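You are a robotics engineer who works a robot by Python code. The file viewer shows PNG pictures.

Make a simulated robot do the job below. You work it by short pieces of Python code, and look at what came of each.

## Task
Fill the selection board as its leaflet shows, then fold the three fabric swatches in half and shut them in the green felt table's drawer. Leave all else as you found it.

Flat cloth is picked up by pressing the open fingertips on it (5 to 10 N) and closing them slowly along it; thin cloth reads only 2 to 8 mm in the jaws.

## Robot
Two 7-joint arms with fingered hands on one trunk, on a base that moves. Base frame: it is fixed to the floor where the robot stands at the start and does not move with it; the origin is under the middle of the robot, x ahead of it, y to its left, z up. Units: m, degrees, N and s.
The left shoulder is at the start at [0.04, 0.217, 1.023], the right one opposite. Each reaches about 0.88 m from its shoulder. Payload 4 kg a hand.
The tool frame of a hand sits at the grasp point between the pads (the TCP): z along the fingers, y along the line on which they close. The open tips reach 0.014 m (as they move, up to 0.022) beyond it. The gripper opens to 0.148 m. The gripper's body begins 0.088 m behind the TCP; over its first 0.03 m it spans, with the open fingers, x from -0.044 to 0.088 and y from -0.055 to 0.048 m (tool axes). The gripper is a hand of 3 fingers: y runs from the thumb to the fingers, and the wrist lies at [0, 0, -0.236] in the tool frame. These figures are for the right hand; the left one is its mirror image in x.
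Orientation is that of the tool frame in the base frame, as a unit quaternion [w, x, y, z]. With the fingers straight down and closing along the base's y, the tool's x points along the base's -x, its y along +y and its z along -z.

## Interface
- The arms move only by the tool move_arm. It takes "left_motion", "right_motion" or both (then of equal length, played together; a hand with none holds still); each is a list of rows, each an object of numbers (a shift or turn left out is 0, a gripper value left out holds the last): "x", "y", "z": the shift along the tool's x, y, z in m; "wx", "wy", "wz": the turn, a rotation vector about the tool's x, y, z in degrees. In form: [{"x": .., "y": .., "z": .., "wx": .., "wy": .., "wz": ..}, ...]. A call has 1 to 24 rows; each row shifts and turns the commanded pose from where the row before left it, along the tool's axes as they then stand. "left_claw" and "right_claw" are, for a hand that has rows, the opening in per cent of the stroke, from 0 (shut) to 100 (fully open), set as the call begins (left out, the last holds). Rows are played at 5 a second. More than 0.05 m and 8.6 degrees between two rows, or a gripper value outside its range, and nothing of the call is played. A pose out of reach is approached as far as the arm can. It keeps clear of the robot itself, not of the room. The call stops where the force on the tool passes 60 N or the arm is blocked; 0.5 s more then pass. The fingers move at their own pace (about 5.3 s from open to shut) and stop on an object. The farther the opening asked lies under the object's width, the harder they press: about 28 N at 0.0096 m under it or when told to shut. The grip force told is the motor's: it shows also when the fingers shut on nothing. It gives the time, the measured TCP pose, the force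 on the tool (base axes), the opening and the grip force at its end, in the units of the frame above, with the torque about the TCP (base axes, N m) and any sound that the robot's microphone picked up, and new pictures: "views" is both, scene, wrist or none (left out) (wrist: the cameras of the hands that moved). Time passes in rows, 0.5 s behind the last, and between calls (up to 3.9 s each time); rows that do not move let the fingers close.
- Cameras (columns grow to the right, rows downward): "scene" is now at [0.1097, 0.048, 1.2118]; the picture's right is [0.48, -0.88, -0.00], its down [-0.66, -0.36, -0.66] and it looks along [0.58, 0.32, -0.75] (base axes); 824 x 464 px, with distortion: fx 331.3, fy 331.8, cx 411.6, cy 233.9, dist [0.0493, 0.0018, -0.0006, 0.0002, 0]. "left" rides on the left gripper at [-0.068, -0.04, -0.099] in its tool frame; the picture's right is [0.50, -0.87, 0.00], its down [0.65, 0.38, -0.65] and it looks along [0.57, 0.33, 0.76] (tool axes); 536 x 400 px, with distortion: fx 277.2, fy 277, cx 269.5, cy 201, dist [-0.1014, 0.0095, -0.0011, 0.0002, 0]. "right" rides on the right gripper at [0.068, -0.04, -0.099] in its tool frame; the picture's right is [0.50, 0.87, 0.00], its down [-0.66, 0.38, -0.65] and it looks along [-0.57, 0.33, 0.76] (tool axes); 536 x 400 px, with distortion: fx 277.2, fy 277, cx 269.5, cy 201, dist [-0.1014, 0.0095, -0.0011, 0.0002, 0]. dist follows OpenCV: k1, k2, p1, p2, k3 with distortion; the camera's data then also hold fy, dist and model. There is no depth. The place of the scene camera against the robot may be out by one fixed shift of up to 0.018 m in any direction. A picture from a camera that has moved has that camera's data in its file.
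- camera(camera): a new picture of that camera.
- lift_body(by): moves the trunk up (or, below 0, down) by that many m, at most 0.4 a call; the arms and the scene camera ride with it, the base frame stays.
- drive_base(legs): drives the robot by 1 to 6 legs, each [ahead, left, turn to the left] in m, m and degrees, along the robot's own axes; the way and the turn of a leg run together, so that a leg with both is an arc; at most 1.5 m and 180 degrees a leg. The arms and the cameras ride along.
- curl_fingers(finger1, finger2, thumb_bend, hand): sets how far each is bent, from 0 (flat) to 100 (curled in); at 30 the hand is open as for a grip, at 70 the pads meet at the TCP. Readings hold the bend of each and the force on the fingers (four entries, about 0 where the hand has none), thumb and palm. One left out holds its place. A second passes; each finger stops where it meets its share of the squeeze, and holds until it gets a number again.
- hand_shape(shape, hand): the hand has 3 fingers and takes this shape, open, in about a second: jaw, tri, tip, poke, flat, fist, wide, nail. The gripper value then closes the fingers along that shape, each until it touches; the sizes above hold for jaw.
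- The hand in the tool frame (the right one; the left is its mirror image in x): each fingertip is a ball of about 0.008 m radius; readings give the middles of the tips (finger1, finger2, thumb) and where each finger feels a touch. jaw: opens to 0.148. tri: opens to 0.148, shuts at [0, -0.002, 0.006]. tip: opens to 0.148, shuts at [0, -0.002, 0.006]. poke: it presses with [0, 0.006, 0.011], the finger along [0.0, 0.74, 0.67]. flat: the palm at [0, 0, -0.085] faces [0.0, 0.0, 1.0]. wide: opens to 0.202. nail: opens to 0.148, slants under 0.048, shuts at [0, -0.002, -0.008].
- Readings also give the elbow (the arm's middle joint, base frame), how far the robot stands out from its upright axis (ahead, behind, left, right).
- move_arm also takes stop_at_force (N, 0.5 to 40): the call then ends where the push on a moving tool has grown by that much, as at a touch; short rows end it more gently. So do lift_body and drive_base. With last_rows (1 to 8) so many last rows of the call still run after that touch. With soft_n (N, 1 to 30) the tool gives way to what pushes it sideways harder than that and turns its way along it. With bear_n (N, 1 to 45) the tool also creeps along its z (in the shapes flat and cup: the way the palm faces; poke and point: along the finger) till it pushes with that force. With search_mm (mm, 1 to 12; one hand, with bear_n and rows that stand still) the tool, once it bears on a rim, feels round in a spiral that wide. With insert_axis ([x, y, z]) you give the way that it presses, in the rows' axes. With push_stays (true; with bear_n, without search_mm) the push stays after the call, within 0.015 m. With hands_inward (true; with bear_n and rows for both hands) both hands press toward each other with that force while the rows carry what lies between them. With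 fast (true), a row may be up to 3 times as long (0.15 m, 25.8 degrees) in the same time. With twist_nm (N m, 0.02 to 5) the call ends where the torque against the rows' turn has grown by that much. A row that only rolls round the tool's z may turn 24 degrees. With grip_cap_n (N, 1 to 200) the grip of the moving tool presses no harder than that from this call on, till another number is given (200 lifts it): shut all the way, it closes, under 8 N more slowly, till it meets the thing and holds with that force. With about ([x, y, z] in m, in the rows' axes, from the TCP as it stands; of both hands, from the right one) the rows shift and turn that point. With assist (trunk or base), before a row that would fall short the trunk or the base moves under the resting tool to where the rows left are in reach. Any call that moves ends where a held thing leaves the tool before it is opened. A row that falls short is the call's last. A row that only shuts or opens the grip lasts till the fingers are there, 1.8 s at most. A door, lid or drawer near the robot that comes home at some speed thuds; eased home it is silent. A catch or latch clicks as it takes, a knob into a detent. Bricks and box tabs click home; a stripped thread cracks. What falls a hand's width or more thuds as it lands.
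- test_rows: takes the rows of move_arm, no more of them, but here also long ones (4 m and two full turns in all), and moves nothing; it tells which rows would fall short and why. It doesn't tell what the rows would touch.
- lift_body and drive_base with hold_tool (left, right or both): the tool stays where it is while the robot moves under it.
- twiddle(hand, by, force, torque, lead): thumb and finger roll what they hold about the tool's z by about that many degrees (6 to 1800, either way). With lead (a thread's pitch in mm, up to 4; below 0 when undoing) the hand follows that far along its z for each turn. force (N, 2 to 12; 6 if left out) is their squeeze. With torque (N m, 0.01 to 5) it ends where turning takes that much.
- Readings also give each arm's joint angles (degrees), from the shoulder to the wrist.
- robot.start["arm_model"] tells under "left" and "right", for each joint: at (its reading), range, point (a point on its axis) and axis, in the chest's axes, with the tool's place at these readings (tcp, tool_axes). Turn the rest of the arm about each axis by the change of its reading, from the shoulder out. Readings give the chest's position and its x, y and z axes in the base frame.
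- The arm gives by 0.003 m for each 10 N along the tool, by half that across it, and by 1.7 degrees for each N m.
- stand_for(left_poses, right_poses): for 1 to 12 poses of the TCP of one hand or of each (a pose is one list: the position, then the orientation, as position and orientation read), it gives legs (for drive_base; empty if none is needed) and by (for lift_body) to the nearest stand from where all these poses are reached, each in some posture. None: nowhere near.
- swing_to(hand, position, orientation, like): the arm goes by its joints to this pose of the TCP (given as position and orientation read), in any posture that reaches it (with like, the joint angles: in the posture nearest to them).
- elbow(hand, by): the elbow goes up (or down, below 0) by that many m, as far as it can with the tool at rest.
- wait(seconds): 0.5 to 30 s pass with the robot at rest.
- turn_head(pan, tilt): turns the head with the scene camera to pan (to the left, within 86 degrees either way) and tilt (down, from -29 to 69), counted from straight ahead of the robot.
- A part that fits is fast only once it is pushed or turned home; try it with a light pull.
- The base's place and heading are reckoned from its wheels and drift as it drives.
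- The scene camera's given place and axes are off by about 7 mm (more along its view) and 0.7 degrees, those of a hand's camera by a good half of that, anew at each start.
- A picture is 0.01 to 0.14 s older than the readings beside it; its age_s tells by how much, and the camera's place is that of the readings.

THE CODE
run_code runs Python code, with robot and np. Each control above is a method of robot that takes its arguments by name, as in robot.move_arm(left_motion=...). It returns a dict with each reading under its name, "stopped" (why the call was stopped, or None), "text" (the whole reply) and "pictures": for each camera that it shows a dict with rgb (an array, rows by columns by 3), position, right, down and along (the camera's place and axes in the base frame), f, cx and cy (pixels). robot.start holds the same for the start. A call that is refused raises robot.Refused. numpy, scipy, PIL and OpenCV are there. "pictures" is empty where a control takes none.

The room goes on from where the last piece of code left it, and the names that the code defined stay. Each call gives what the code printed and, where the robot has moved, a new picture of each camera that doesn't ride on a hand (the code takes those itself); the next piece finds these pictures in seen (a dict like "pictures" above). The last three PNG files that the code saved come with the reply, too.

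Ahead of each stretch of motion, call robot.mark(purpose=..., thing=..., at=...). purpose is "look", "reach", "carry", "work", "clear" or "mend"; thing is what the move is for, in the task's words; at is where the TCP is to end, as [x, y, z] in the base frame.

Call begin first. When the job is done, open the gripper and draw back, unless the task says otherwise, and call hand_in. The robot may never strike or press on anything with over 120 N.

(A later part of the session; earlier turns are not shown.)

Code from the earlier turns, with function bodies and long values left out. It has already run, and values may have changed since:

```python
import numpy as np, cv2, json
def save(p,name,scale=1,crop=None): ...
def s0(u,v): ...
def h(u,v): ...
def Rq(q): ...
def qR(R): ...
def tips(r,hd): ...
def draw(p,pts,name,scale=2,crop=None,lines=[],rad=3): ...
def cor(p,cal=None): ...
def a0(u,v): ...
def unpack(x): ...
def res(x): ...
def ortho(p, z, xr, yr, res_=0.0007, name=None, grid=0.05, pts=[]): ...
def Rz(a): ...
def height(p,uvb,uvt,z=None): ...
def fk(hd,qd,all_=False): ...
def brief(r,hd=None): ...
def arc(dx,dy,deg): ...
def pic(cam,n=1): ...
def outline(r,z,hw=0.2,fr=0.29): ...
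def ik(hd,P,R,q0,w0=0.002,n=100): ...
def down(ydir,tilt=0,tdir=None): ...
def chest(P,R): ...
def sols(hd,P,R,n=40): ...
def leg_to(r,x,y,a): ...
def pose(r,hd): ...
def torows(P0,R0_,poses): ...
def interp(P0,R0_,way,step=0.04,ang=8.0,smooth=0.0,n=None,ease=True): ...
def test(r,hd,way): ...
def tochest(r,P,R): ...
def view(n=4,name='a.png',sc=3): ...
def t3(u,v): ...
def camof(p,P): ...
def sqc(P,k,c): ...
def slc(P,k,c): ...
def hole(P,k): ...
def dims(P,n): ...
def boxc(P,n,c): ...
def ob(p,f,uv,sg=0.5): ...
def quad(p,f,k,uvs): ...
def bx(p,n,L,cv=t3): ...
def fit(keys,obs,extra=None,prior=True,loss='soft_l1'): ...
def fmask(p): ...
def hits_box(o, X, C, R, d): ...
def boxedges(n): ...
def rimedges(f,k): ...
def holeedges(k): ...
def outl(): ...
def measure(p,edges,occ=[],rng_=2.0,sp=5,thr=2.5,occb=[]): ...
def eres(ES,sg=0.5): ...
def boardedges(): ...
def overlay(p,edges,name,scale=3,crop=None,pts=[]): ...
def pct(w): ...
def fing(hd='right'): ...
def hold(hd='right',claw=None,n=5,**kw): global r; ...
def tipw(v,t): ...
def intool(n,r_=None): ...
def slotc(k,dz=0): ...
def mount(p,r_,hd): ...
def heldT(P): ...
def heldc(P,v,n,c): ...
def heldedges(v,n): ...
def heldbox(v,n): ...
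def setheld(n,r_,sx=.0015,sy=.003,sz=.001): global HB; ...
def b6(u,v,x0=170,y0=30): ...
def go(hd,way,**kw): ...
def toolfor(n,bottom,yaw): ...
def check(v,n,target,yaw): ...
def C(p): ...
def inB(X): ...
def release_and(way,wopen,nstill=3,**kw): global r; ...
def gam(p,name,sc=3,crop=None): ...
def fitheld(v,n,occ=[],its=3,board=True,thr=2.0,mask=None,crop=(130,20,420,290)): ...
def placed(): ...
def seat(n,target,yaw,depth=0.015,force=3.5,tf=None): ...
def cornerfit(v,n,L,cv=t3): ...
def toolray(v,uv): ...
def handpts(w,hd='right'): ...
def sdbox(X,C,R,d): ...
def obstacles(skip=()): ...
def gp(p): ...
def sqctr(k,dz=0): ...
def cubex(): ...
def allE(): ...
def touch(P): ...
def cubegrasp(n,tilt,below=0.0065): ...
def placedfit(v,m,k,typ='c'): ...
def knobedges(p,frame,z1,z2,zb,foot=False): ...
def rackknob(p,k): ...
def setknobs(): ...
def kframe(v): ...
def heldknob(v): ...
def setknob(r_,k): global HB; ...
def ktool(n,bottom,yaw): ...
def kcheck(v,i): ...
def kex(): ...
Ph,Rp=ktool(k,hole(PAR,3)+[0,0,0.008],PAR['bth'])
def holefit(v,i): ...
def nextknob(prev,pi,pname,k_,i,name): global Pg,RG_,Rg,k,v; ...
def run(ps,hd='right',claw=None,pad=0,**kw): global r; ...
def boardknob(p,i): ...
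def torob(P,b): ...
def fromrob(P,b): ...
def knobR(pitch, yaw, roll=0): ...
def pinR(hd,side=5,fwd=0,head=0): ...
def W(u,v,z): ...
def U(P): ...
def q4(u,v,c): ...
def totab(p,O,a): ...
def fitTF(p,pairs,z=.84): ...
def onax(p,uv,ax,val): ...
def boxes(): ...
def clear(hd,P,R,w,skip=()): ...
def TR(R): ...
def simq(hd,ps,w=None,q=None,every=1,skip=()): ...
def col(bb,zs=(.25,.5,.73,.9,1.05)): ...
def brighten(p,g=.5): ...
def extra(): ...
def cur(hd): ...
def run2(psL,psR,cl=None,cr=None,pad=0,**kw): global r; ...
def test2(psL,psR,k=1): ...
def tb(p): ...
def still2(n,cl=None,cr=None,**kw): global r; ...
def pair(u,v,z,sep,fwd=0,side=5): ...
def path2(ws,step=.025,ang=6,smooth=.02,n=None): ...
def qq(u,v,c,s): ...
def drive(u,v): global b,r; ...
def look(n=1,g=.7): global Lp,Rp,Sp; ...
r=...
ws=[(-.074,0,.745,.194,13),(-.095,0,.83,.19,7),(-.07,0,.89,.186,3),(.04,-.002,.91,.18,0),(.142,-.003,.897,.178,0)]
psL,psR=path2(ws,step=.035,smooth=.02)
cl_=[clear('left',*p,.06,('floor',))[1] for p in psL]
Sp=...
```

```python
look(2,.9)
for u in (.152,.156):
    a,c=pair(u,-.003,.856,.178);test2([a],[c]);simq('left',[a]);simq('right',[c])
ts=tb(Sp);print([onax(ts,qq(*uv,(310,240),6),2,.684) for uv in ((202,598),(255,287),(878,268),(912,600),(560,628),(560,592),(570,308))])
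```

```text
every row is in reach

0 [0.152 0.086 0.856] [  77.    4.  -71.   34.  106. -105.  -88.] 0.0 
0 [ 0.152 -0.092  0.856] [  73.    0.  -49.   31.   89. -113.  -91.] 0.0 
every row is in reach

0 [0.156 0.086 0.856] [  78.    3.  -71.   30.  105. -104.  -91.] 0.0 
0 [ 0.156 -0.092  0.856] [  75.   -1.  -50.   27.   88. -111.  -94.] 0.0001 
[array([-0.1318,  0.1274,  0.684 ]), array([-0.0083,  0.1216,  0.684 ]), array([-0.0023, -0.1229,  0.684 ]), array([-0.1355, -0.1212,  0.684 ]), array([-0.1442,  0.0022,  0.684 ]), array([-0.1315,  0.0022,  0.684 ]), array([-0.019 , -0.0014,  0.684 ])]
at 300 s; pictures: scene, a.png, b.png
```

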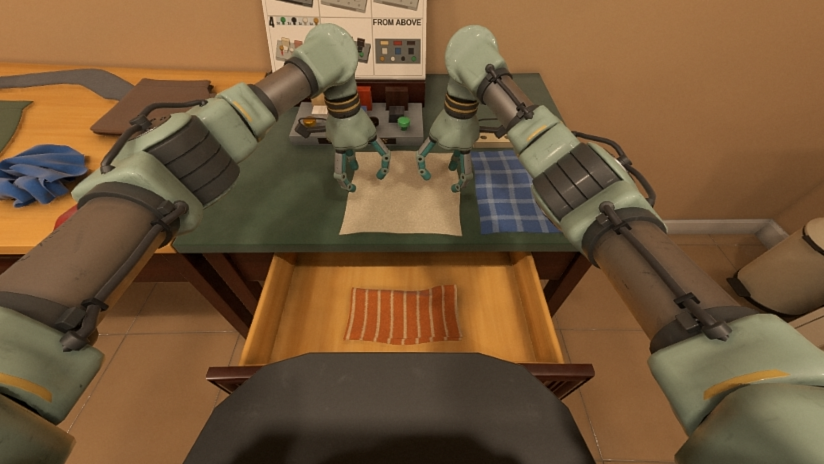

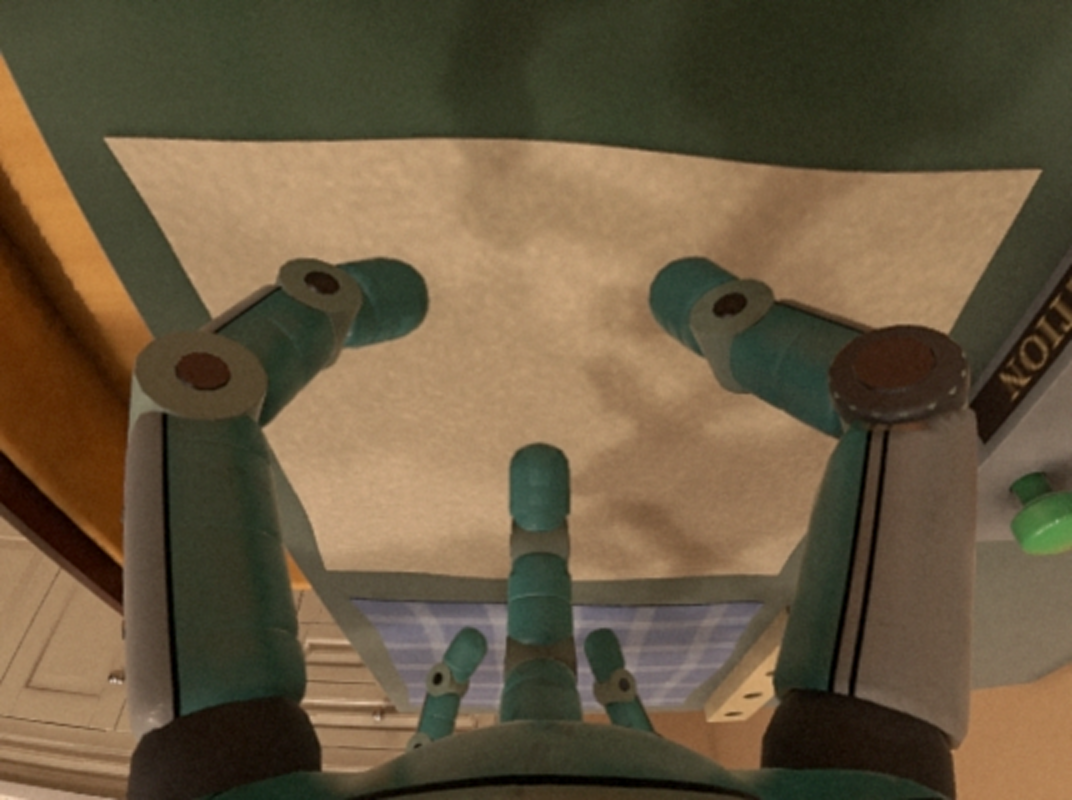

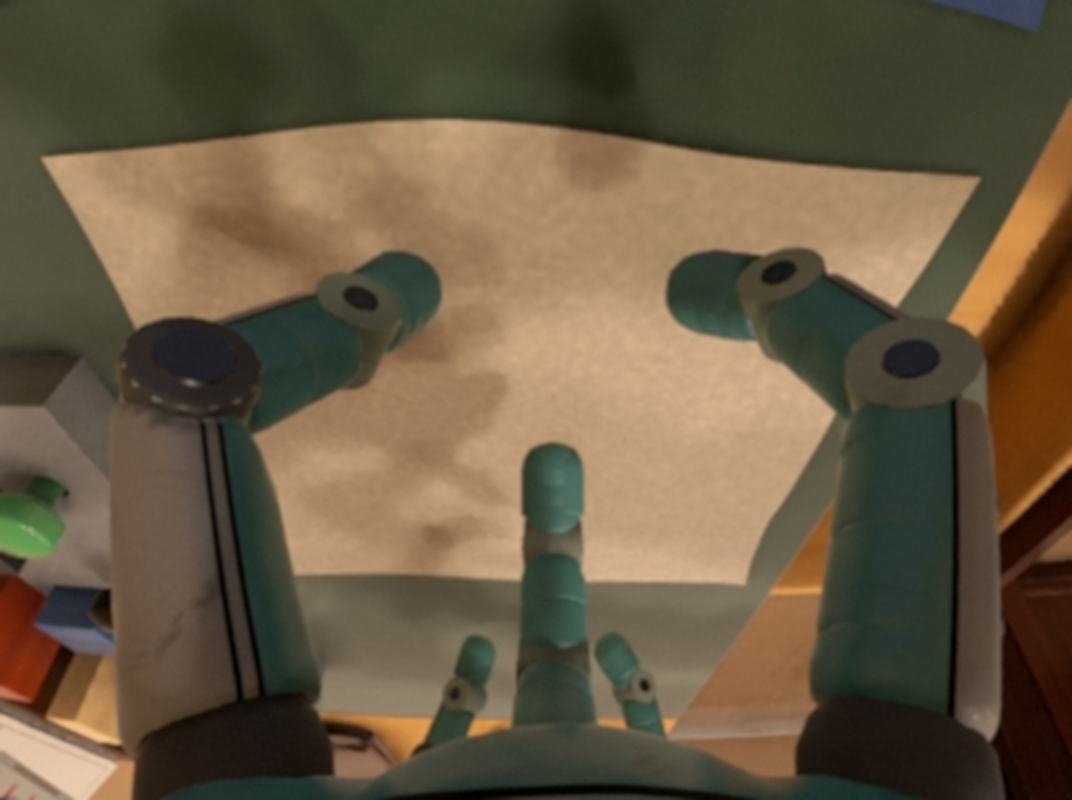

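```python
def sidefit(p,near,far,mids):
    t=tb(p);a,c=onax(t,h(*near),2,.841),onax(t,h(*far),2,.841);m=np.array([onax(t,h(*q),2,.841) for q in mids]);print(a,c,m[:,:2].tolist());return (a[0]+c[0])/2,m[:,1].mean()
ul,vl=sidefit(Lp,(104,138),(1042,169),[(440,138),(570,143),(700,158)])
ur,vr=sidefit(Rp,(980,177),(41,157),[(400,120),(520,123),(650,140)])
print(ul,vl,ur,vr)
t=tb(Lp);print('L sees right',onax(t,h(326,570),2,.841),onax(t,h(780,574),2,.841));t=tb(Rp);print('R sees left',onax(t,h(746,585),2,.841))
```

```text
[0.0211 0.1321 0.841 ] [0.2878 0.1247 0.841 ] [[0.1149, 0.1273], [0.1491, 0.1257], [0.1844, 0.1221]]
[ 0.0188 -0.1201  0.841 ] [ 0.2909 -0.1285  0.841 ] [[0.1824, -0.1319], [0.1513, -0.1306], [0.117, -0.1263]]
0.15445 0.12503333333333333 0.15485 -0.12959999999999997
L sees right [ 0.0173 -0.111   0.841 ] [ 0.2829 -0.1181  0.841 ]
R sees left [0.0218 0.1337 0.841 ]
at 300 s; pictures: none, as the robot has not moved
```

```python
def setdown(ul,vl,ur,vr,z=.8568,f=3.0):
    global r,FZ0
    FZ0={k:r[k+'_contact_force'][2] for k in ('left','right')}
    RL,RR=TR(pinR('left')),TR(pinR('right'))
    aL,aR=W(ul,vl-.0385,z),W(ur,vr+.0385,z)
    psL=interp(*cur('left'),[(aL+[0,0,.012],RL)],n=3)+[(aL+[0,0,d],RL) for d in (.005,.0015,0)]
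    psR=interp(*cur('right'),[(aR+[0,0,.012],RR)],n=3)+[(aR+[0,0,d],RR) for d in (.005,.0015,0)]
    run2(psL,psR,pad=2)
    d={k:r[k+'_contact_force'][2]-FZ0[k] for k in FZ0};print('press',d)
    return d
def trim(d,f=3.0):
    ps={k:[(cur(k)[0]-[0,0,float(np.clip((f-d[k])/2.6,-.0025*1000,.0025*1000))/1000],cur(k)[1])] for k in d}
    run2(ps['left'],ps['right'],pad=2)
    d={k:r[k+'_contact_force'][2]-FZ0[k] for k in FZ0};print('press',d);return d
robot.mark(purpose='reach',thing='the cream swatch',at=[float(x) for x in W(.153,-.091,.857)])
d=setdown(.153,vl,.153,vr);fing('left');fing('right')
```

```text
t=301.5 stopped=None
left: p=[0.6446 0.3541 0.8568] q=[0.037, 0.892, -0.45, 0.023] F=[-3.8, -5.5, 1.5] T=[1.02, -0.64, -0.06] w=0.0599 g=0.1 J=[77.4, 4.3, -69.6, 34.6, 105.0, -106.3, -87.4] el=[0.37, 0.454, 1.106]
right: p=[0.6635 0.1774 0.8573] q=[0.021, -0.548, 0.835, 0.039] F=[-5.3, -2.6, -0.1] T=[0.64, -1.05, -0.1] w=0.0604 g=0.0 J=[72.9, 0.9, -47.8, 33.4, 88.2, -115.0, -89.1] el=[0.405, 0.04, 1.088]
base=[-0.0076, 0.2001, 5.3] chest=[-0.001, 0.202, 1.1752]
left at [0.1548 0.0876 0.8568] err mm [1.8 1.  0. ]
right at [ 0.154  -0.0902  0.8573] err mm [1.  0.9 0.5]
press {'left': 2.9, 'right': 3.6}
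  tips [[-0.0318, 0.0189, 0.0063], [0.0327, 0.0194, 0.0052], [-0.0004, -0.0387, 0.0061]] bend [54.0, 54.0, 53.0] ff [0.0, 0.0, 0.0, 0.0, 0.0, 0.1] {}
  tips [[0.0322, 0.0195, 0.0063], [-0.033, 0.0184, 0.0062], [0.0005, -0.0382, 0.0057]] bend [54.0, 54.0, 54.0] ff [0.1, 0.1, 0.1, 0.0, 0.0, 0.0] {}
at 302 s; pictures: scene
```

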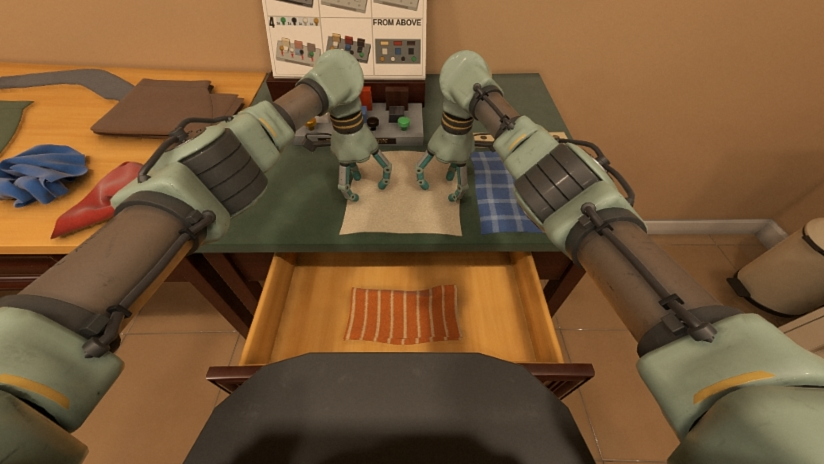

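```python
robot.mark(purpose='work',thing='pinch the cream swatch on its middle line',at=[float(x) for x in r['right_position']])
def curl(hd,**kw):
    global r
    r=robot.curl_fingers(hand=hd,**kw);print('t',r['time'],hd,kw,U(r[hd+'_position']).round(4),'F',r[hd+'_contact_force'],r['stopped']);fing(hd);extra()
curl('right',finger1=71.5);curl('left',finger1=71.5)
look(1,.9)
```

```text
t 302.9 right {'finger1': 71.5} [ 0.1518 -0.0912  0.8623] F [-9.4, -4.1, 8.6] None
  tips [[0.0293, 0.0164, 0.0116], [-0.033, 0.0184, 0.0062], [0.0005, -0.0382, 0.0057]] bend [55.0, 54.0, 54.0] ff [3.2, 0.0, 0.0, 0.0, 0.0, 0.0] {'right_touch': [[0.0321, 0.0134, 0.021], None, None]}
t 304.4 left {'finger1': 71.5} [0.1523 0.0891 0.8607] F [-8.7, -3.5, 7.4] None
  tips [[-0.0275, 0.0167, 0.0112], [0.0327, 0.0194, 0.0052], [-0.0004, -0.0387, 0.0061]] bend [55.0, 54.0, 53.0] ff [0.0, 0.1, 0.1, 0.0, 0.0, 0.1] {}
at 304 s; pictures: scene, a.png, b.png
```

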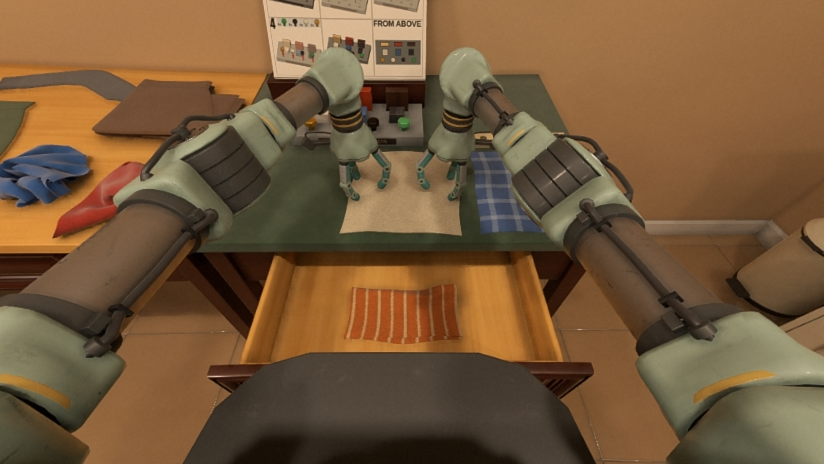

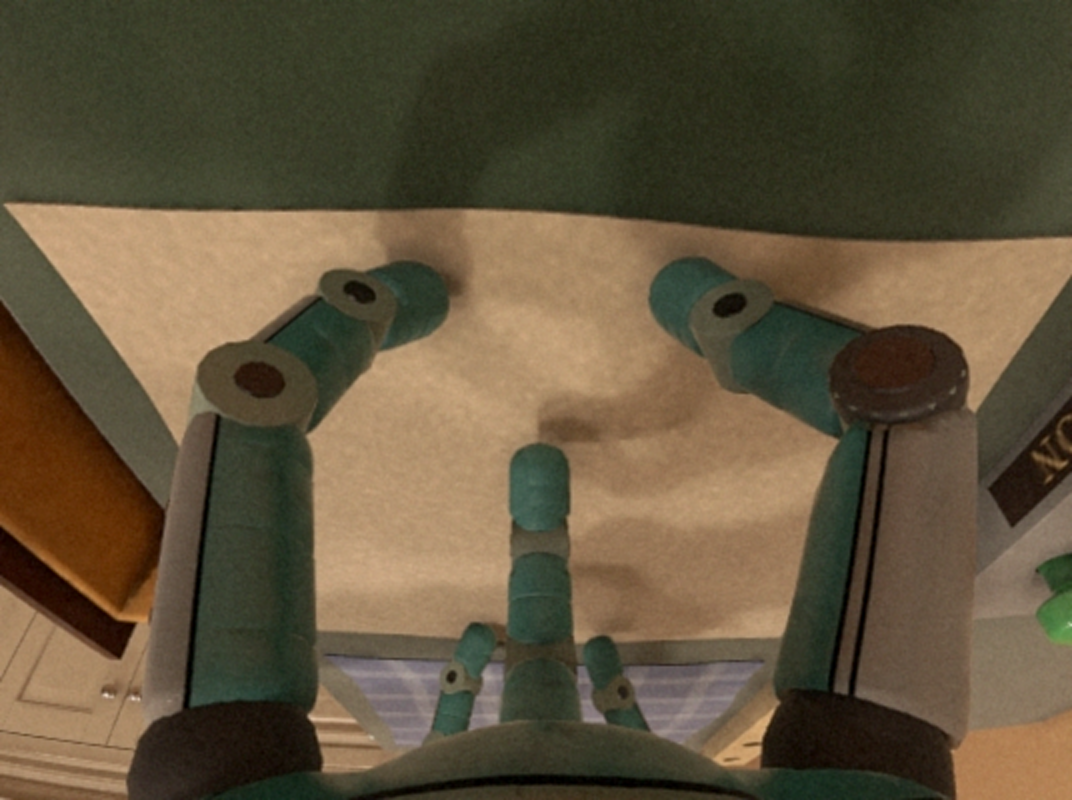

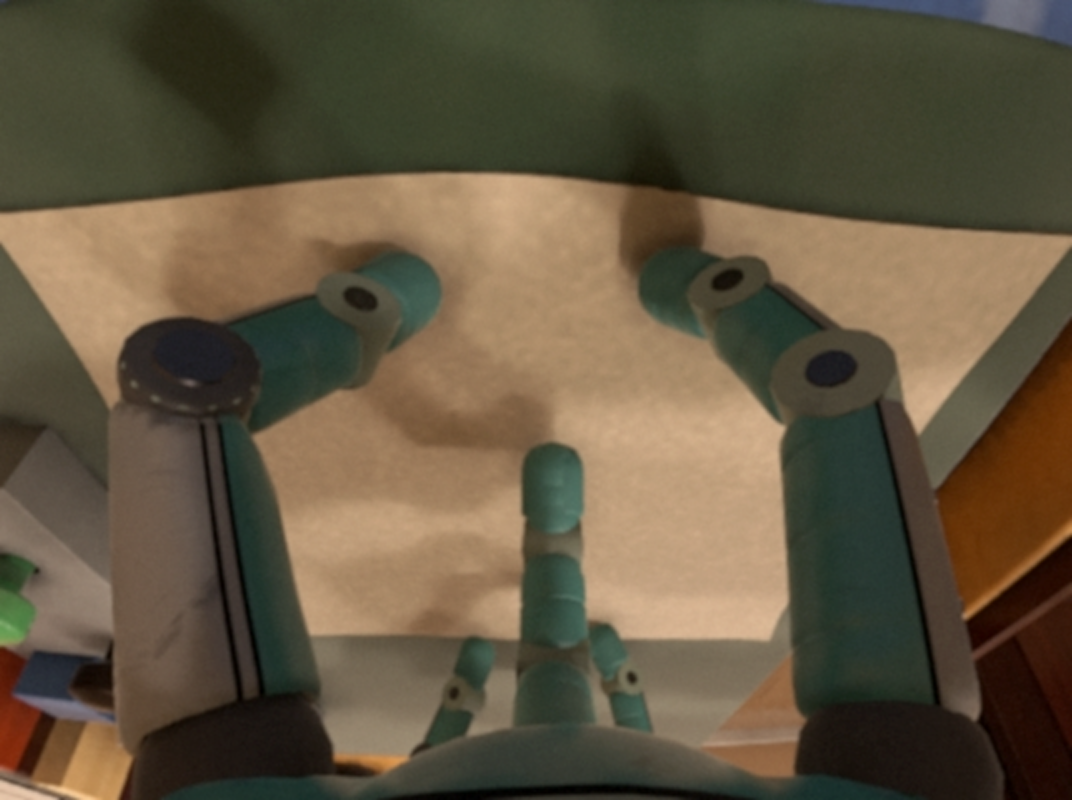

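```python
def nudge(dl,dr,n=2,pad=2):
    ps={k:[(cur(k)[0]+[0,0,d*(i+1)/n],cur(k)[1]) for i in range(n)] for k,d in (('left',dl),('right',dr))}
    run2(ps['left'],ps['right'],pad=pad);fing('left');fing('right');print('press',{k:round(r[k+'_contact_force'][2]-FZ0[k],1) for k in FZ0})
nudge(.0016,.0024,3)
look(1,.9)
```

```text
t=305.7 stopped=None
left: p=[0.6436 0.3542 0.8581] q=[0.037, 0.892, -0.45, 0.024] F=[-3.8, -5.3, -1.1] T=[0.88, -0.75, -0.08] w=0.0268 g=0.1 J=[77.4, 4.3, -69.5, 34.7, 105.0, -106.3, -87.4] el=[0.37, 0.455, 1.106]
right: p=[0.662  0.1766 0.864 ] q=[0.014, -0.547, 0.836, 0.039] F=[-10.2, -4.4, 6.9] T=[0.45, -0.52, -0.2] w=0.0465 g=1.5 J=[73.9, 0.3, -47.6, 31.7, 88.7, -115.9, -89.2] el=[0.406, 0.044, 1.094]
base=[-0.0075, 0.2001, 5.3] chest=[-0.0027, 0.2019, 1.1752]
left at [0.1538 0.0878 0.8581] err mm [ 0.8  1.2 -0.3]
right at [ 0.1524 -0.0908  0.864 ] err mm [-0.6  0.3  4.8]
  tips [[-0.0051, 0.0029, 0.0051], [0.0327, 0.0194, 0.0052], [-0.0004, -0.0387, 0.0061]] bend [71.0, 54.0, 53.0] ff [0.0, 0.1, 0.0, 0.0, 0.0, 0.1] {}
  tips [[0.0291, 0.0165, 0.0132], [-0.033, 0.0184, 0.0062], [0.0005, -0.0382, 0.0057]] bend [54.0, 54.0, 54.0] ff [2.3, 0.0, 0.0, 0.1, 0.1, 0.0] {'right_touch': [[0.033, 0.0136, 0.0223], None, None]}
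press {'left': 0.3, 'right': 10.6}
at 306 s; pictures: scene, a.png, b.png
```

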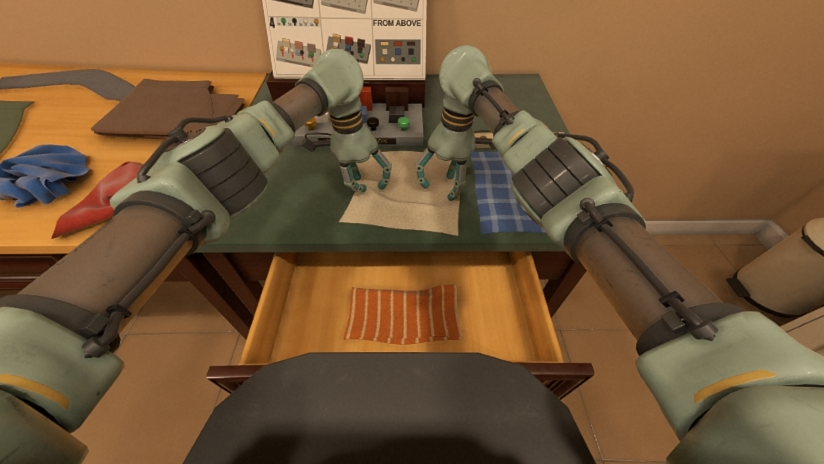

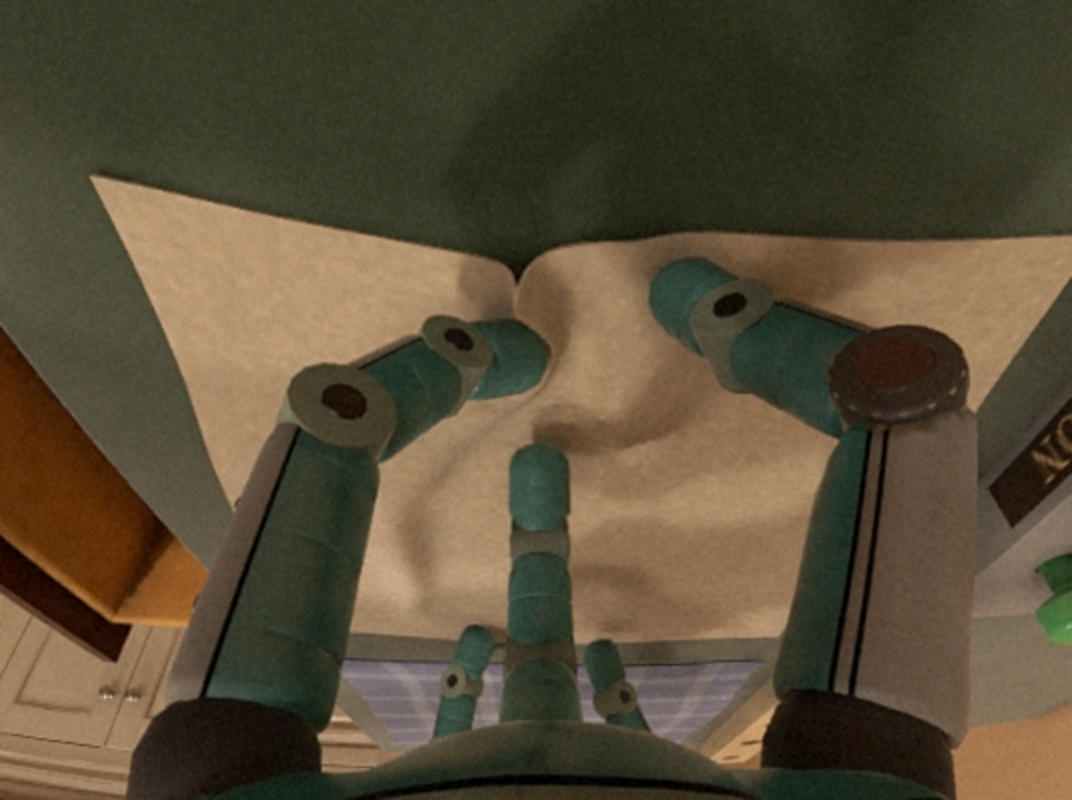

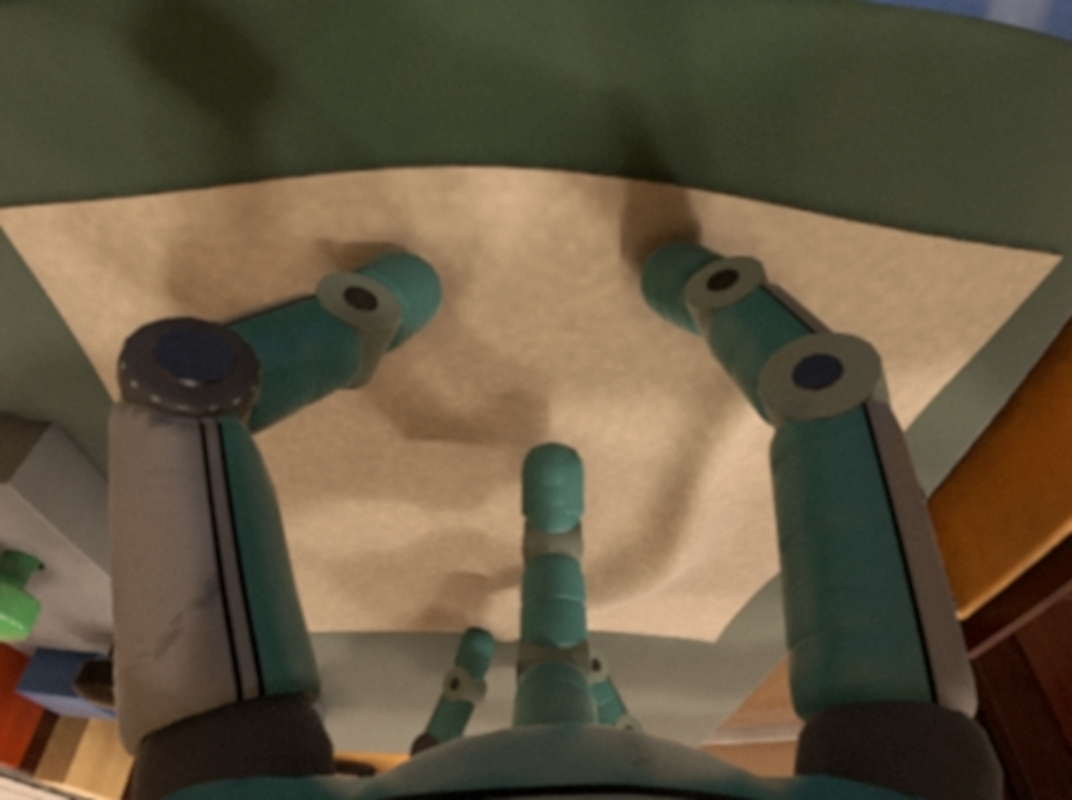

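```python
curl('right',finger1=66)
Rp=pic('right',1);save(brighten(Rp,.9),'b.png',2)
```

```text
t 306.8 right {'finger1': 66} [ 0.152  -0.0921  0.8633] F [-11.0, -6.6, 7.0] None
  tips [[0.0263, 0.0146, 0.0124], [-0.033, 0.0184, 0.0062], [0.0005, -0.0382, 0.0057]] bend [56.0, 54.0, 54.0] ff [2.7, 0.0, 0.0, 0.1, 0.1, 0.1] {'right_touch': [[0.0303, 0.0123, 0.022], None, None]}
at 307 s; pictures: scene, b.png
```

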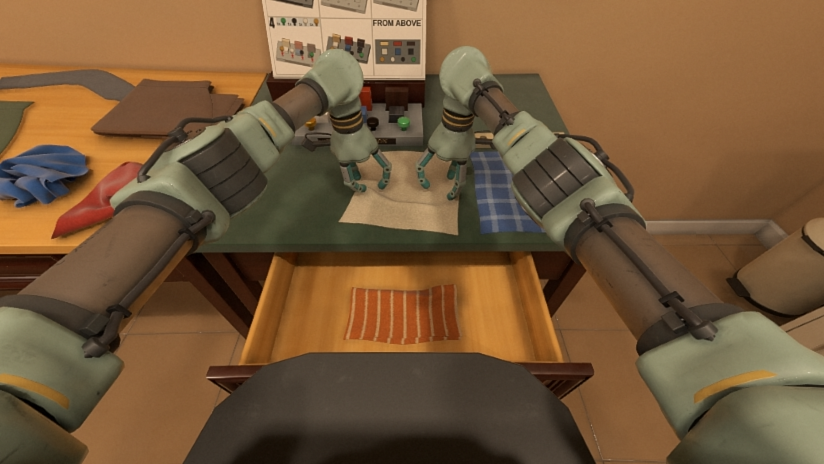

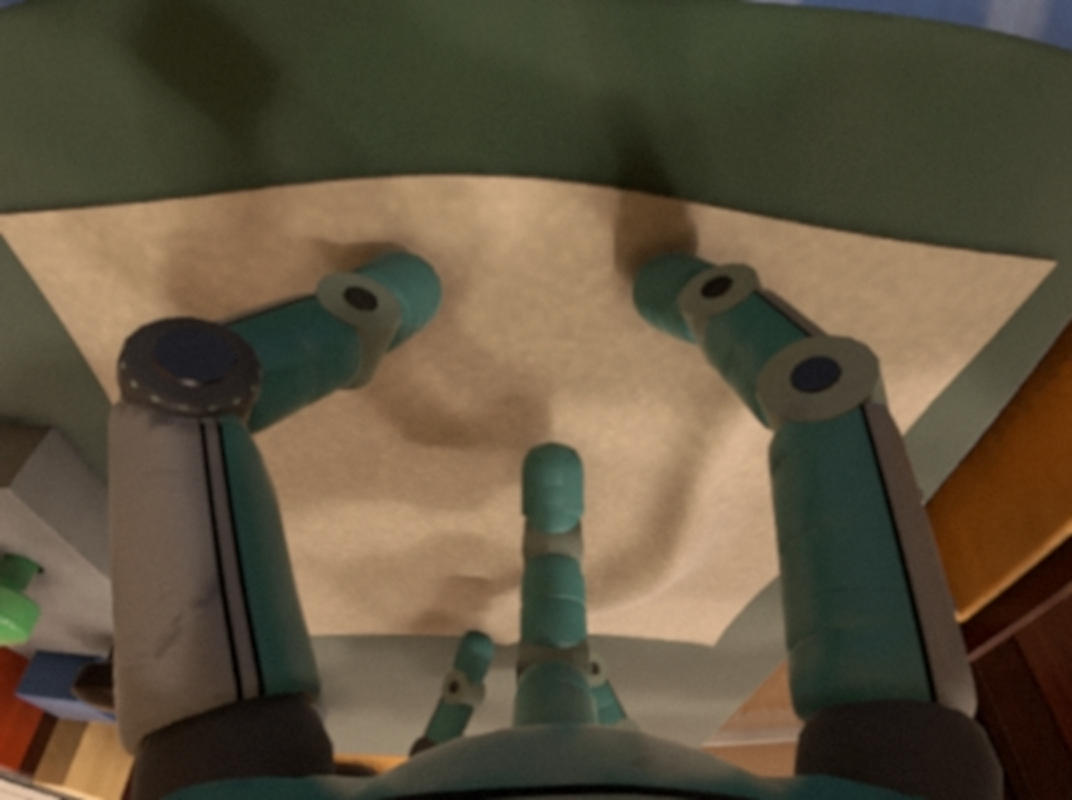

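```python
P,R=cur('right');run([(P+[0,0,.0006],R),(P+[0,0,.0012],R)],'right',pad=2);fing('right')
Rp=pic('right',1);save(brighten(Rp,.9),'b.png',2)
```

```text
t=308.2 stopped=None
right: p=[0.6635 0.177  0.8594] q=[0.018, -0.548, 0.836, 0.039] F=[-6.3, -3.5, -2.3] T=[0.62, -0.91, -0.13] w=0.0329 g=0.0 J=[73.2, 0.7, -47.6, 32.9, 88.5, -115.5, -89.0] el=[0.406, 0.042, 1.09]
base=[-0.0075, 0.2002, 5.4] chest=[-0.0006, 0.2019, 1.1751]
  tips [[0.0148, 0.0088, 0.0084], [-0.033, 0.0184, 0.0062], [0.0005, -0.0382, 0.0057]] bend [64.0, 54.0, 54.0] ff [0.0, 0.0, 0.0, 0.0, 0.1, 0.2] {}
at 308 s; pictures: scene, b.png
```

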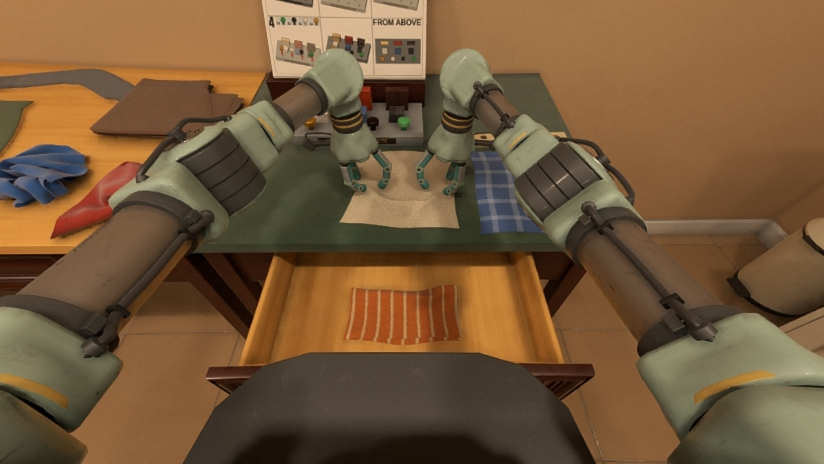

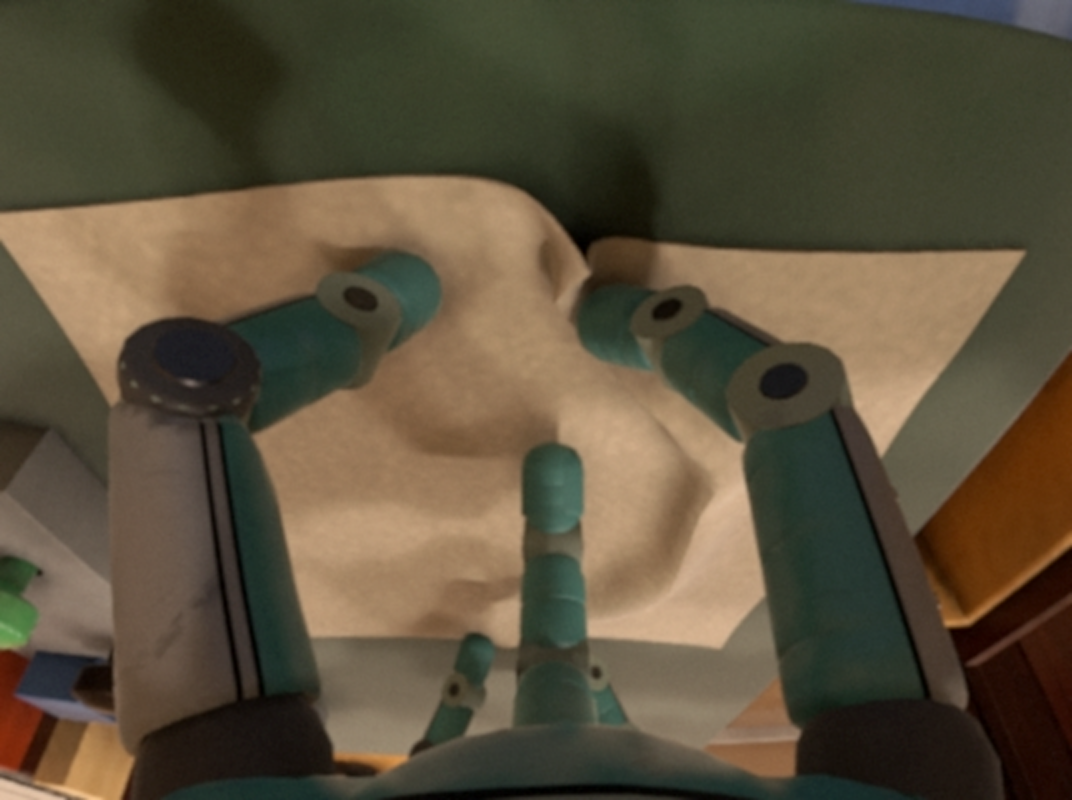

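```python
curl('right',finger1=71.5)
nudge(-.0016,-.0034,2)
curl('right',thumb_bend=72);curl('left',thumb_bend=72)
look(1,.9)
```

```text
t 310.0 right {'finger1': 71.5} [ 0.1531 -0.09    0.8595] F [-5.7, -3.1, -3.3] None
  tips [[0.0047, 0.0029, 0.0044], [-0.033, 0.0184, 0.0062], [0.0005, -0.0382, 0.0057]] bend [71.0, 54.0, 54.0] ff [0.0, 0.1, 0.0, 0.1, 0.0, 0.0] {}
t=310.9 stopped=None
left: p=[0.645  0.3538 0.8563] q=[0.038, 0.892, -0.45, 0.024] F=[-3.7, -6.5, 0.3] T=[0.98, -0.71, -0.08] w=0.0268 g=0.0 J=[77.3, 4.3, -69.5, 34.8, 104.8, -106.2, -87.4] el=[0.37, 0.455, 1.106]
right: p=[0.6628 0.1774 0.8573] q=[0.021, -0.548, 0.835, 0.039] F=[-4.6, -2.5, -0.9] T=[0.72, -0.95, -0.1] w=0.0258 g=0.0 J=[72.6, 1.1, -47.6, 34.2, 88.4, -115.4, -88.6] el=[0.405, 0.039, 1.086]
base=[-0.0076, 0.2001, 5.3] chest=[-0.0009, 0.2019, 1.1752]
left at [0.1551 0.0872 0.8563] err mm [ 2.1  0.7 -0.5]
right at [ 0.1533 -0.0901  0.8573] err mm [0.3 1.  0.3]
  tips [[-0.0037, 0.0038, 0.0046], [0.0327, 0.0194, 0.0052], [-0.0004, -0.0387, 0.0061]] bend [71.0, 54.0, 53.0] ff [0.0, 0.0, 0.0, 0.1, 0.0, 0.0] {}
  tips [[0.0047, 0.0029, 0.0044], [-0.033, 0.0184, 0.0062], [0.0005, -0.0382, 0.0057]] bend [71.0, 54.0, 54.0] ff [0.0, 0.0, 0.0, 0.1, 0.0, 0.0] {}
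press {'left': 1.7, 'right': 2.8}
t 312.2 right {'thumb_bend': 72} [ 0.153  -0.0906  0.8574] F [-5.6, -3.4, -0.9] None
  tips [[0.005, 0.0062, 0.005], [-0.033, 0.0184, 0.0062], [-0.0006, -0.0102, 0.0053]] bend [71.0, 54.0, 69.0] ff [0.0, 0.0, 0.1, 0.0, 0.0, 0.1] {}
t 313.6 left {'thumb_bend': 72} [0.1555 0.0877 0.8565] F [-1.4, -4.9, 1.3] None
  tips [[-0.0049, 0.0045, 0.0054], [0.0327, 0.0194, 0.0052], [-0.0002, -0.0103, 0.0054]] bend [71.0, 54.0, 70.0] ff [0.0, 0.0, 0.1, 0.0, 0.0, 0.0] {}
at 314 s; pictures: scene, a.png, b.png
```

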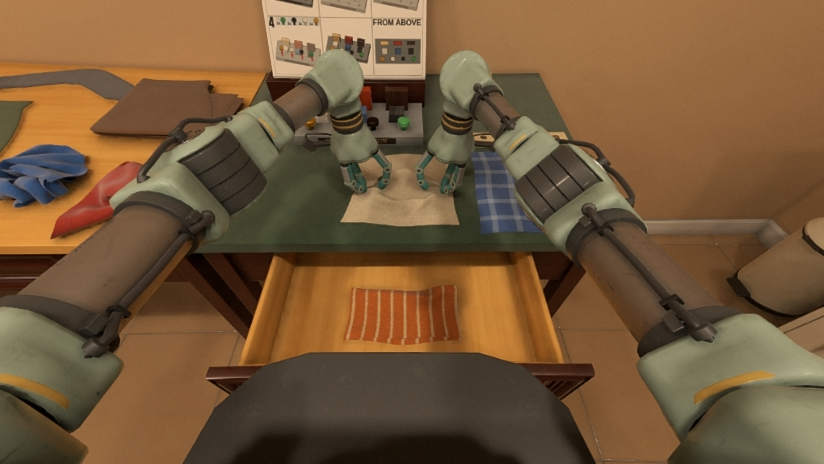

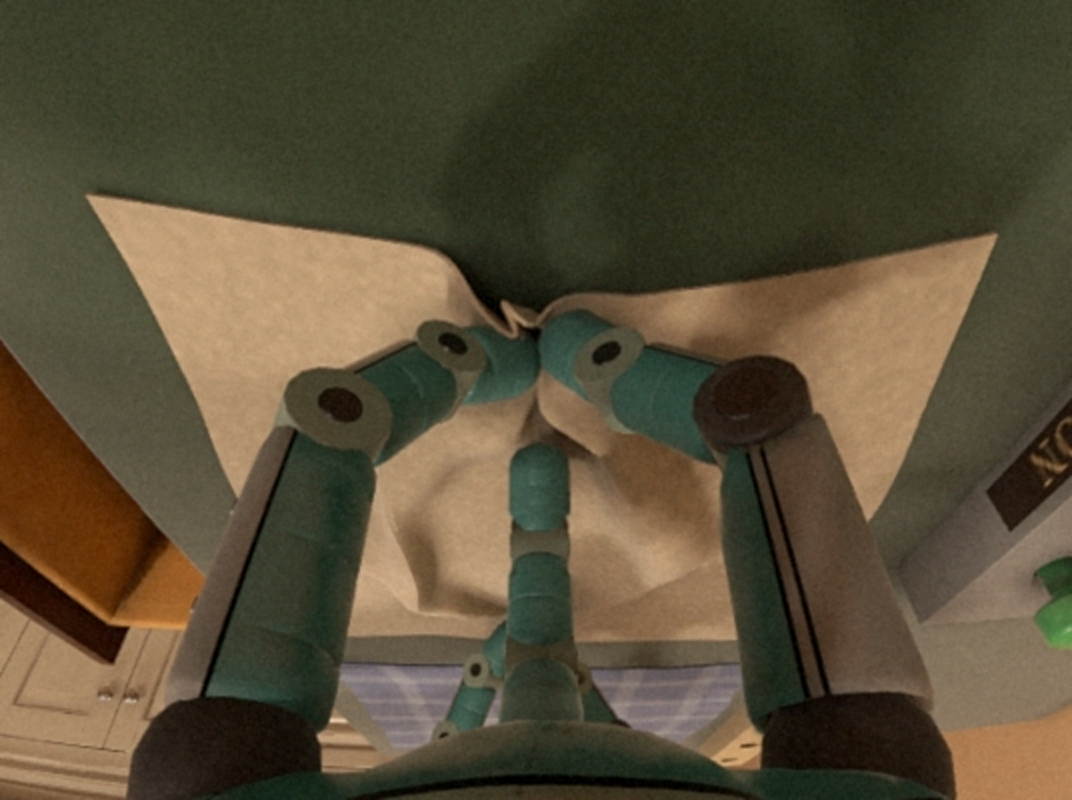

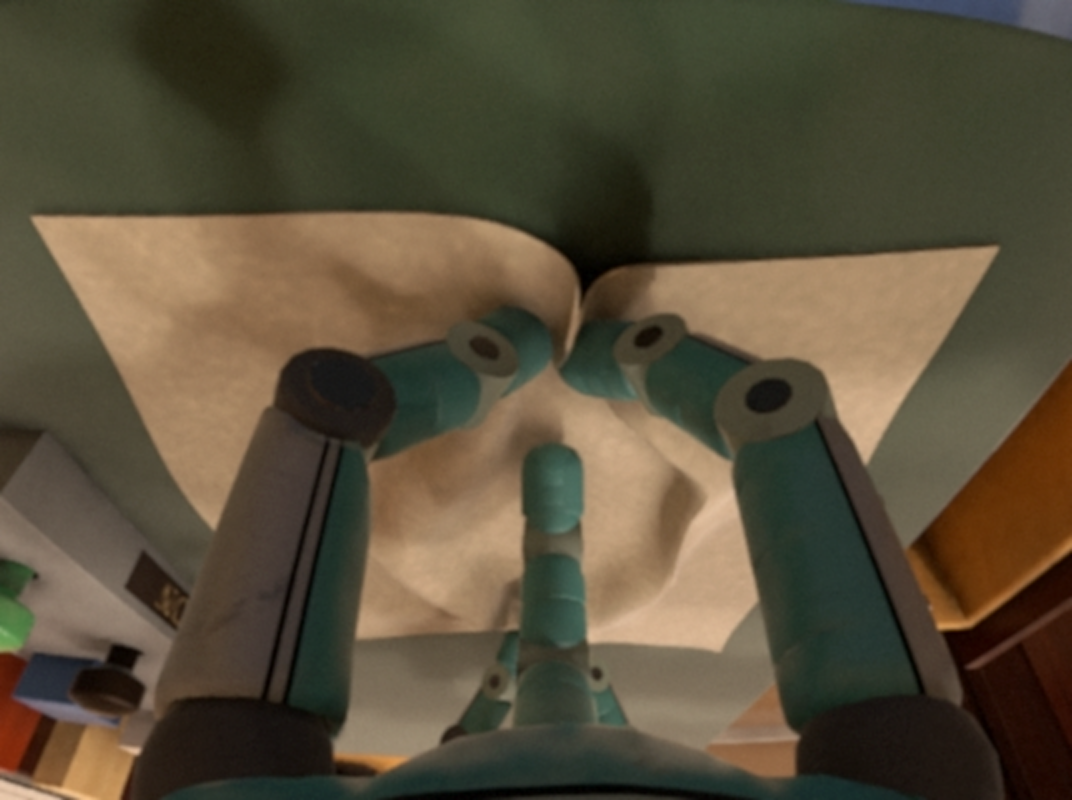

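```python
Lp=pic('left',5);Rp=pic('right',4);Sp=pic('scene',8)
save(brighten(Lp,.7),'a.png',7,crop=(195,110,345,245));save(brighten(Rp,.7),'b.png',7,crop=(205,110,355,245));save(brighten(Sp,.8),'c.png',9,crop=(330,145,480,235))
```

```text
at 314 s; pictures: a.png, b.png, c.png
```

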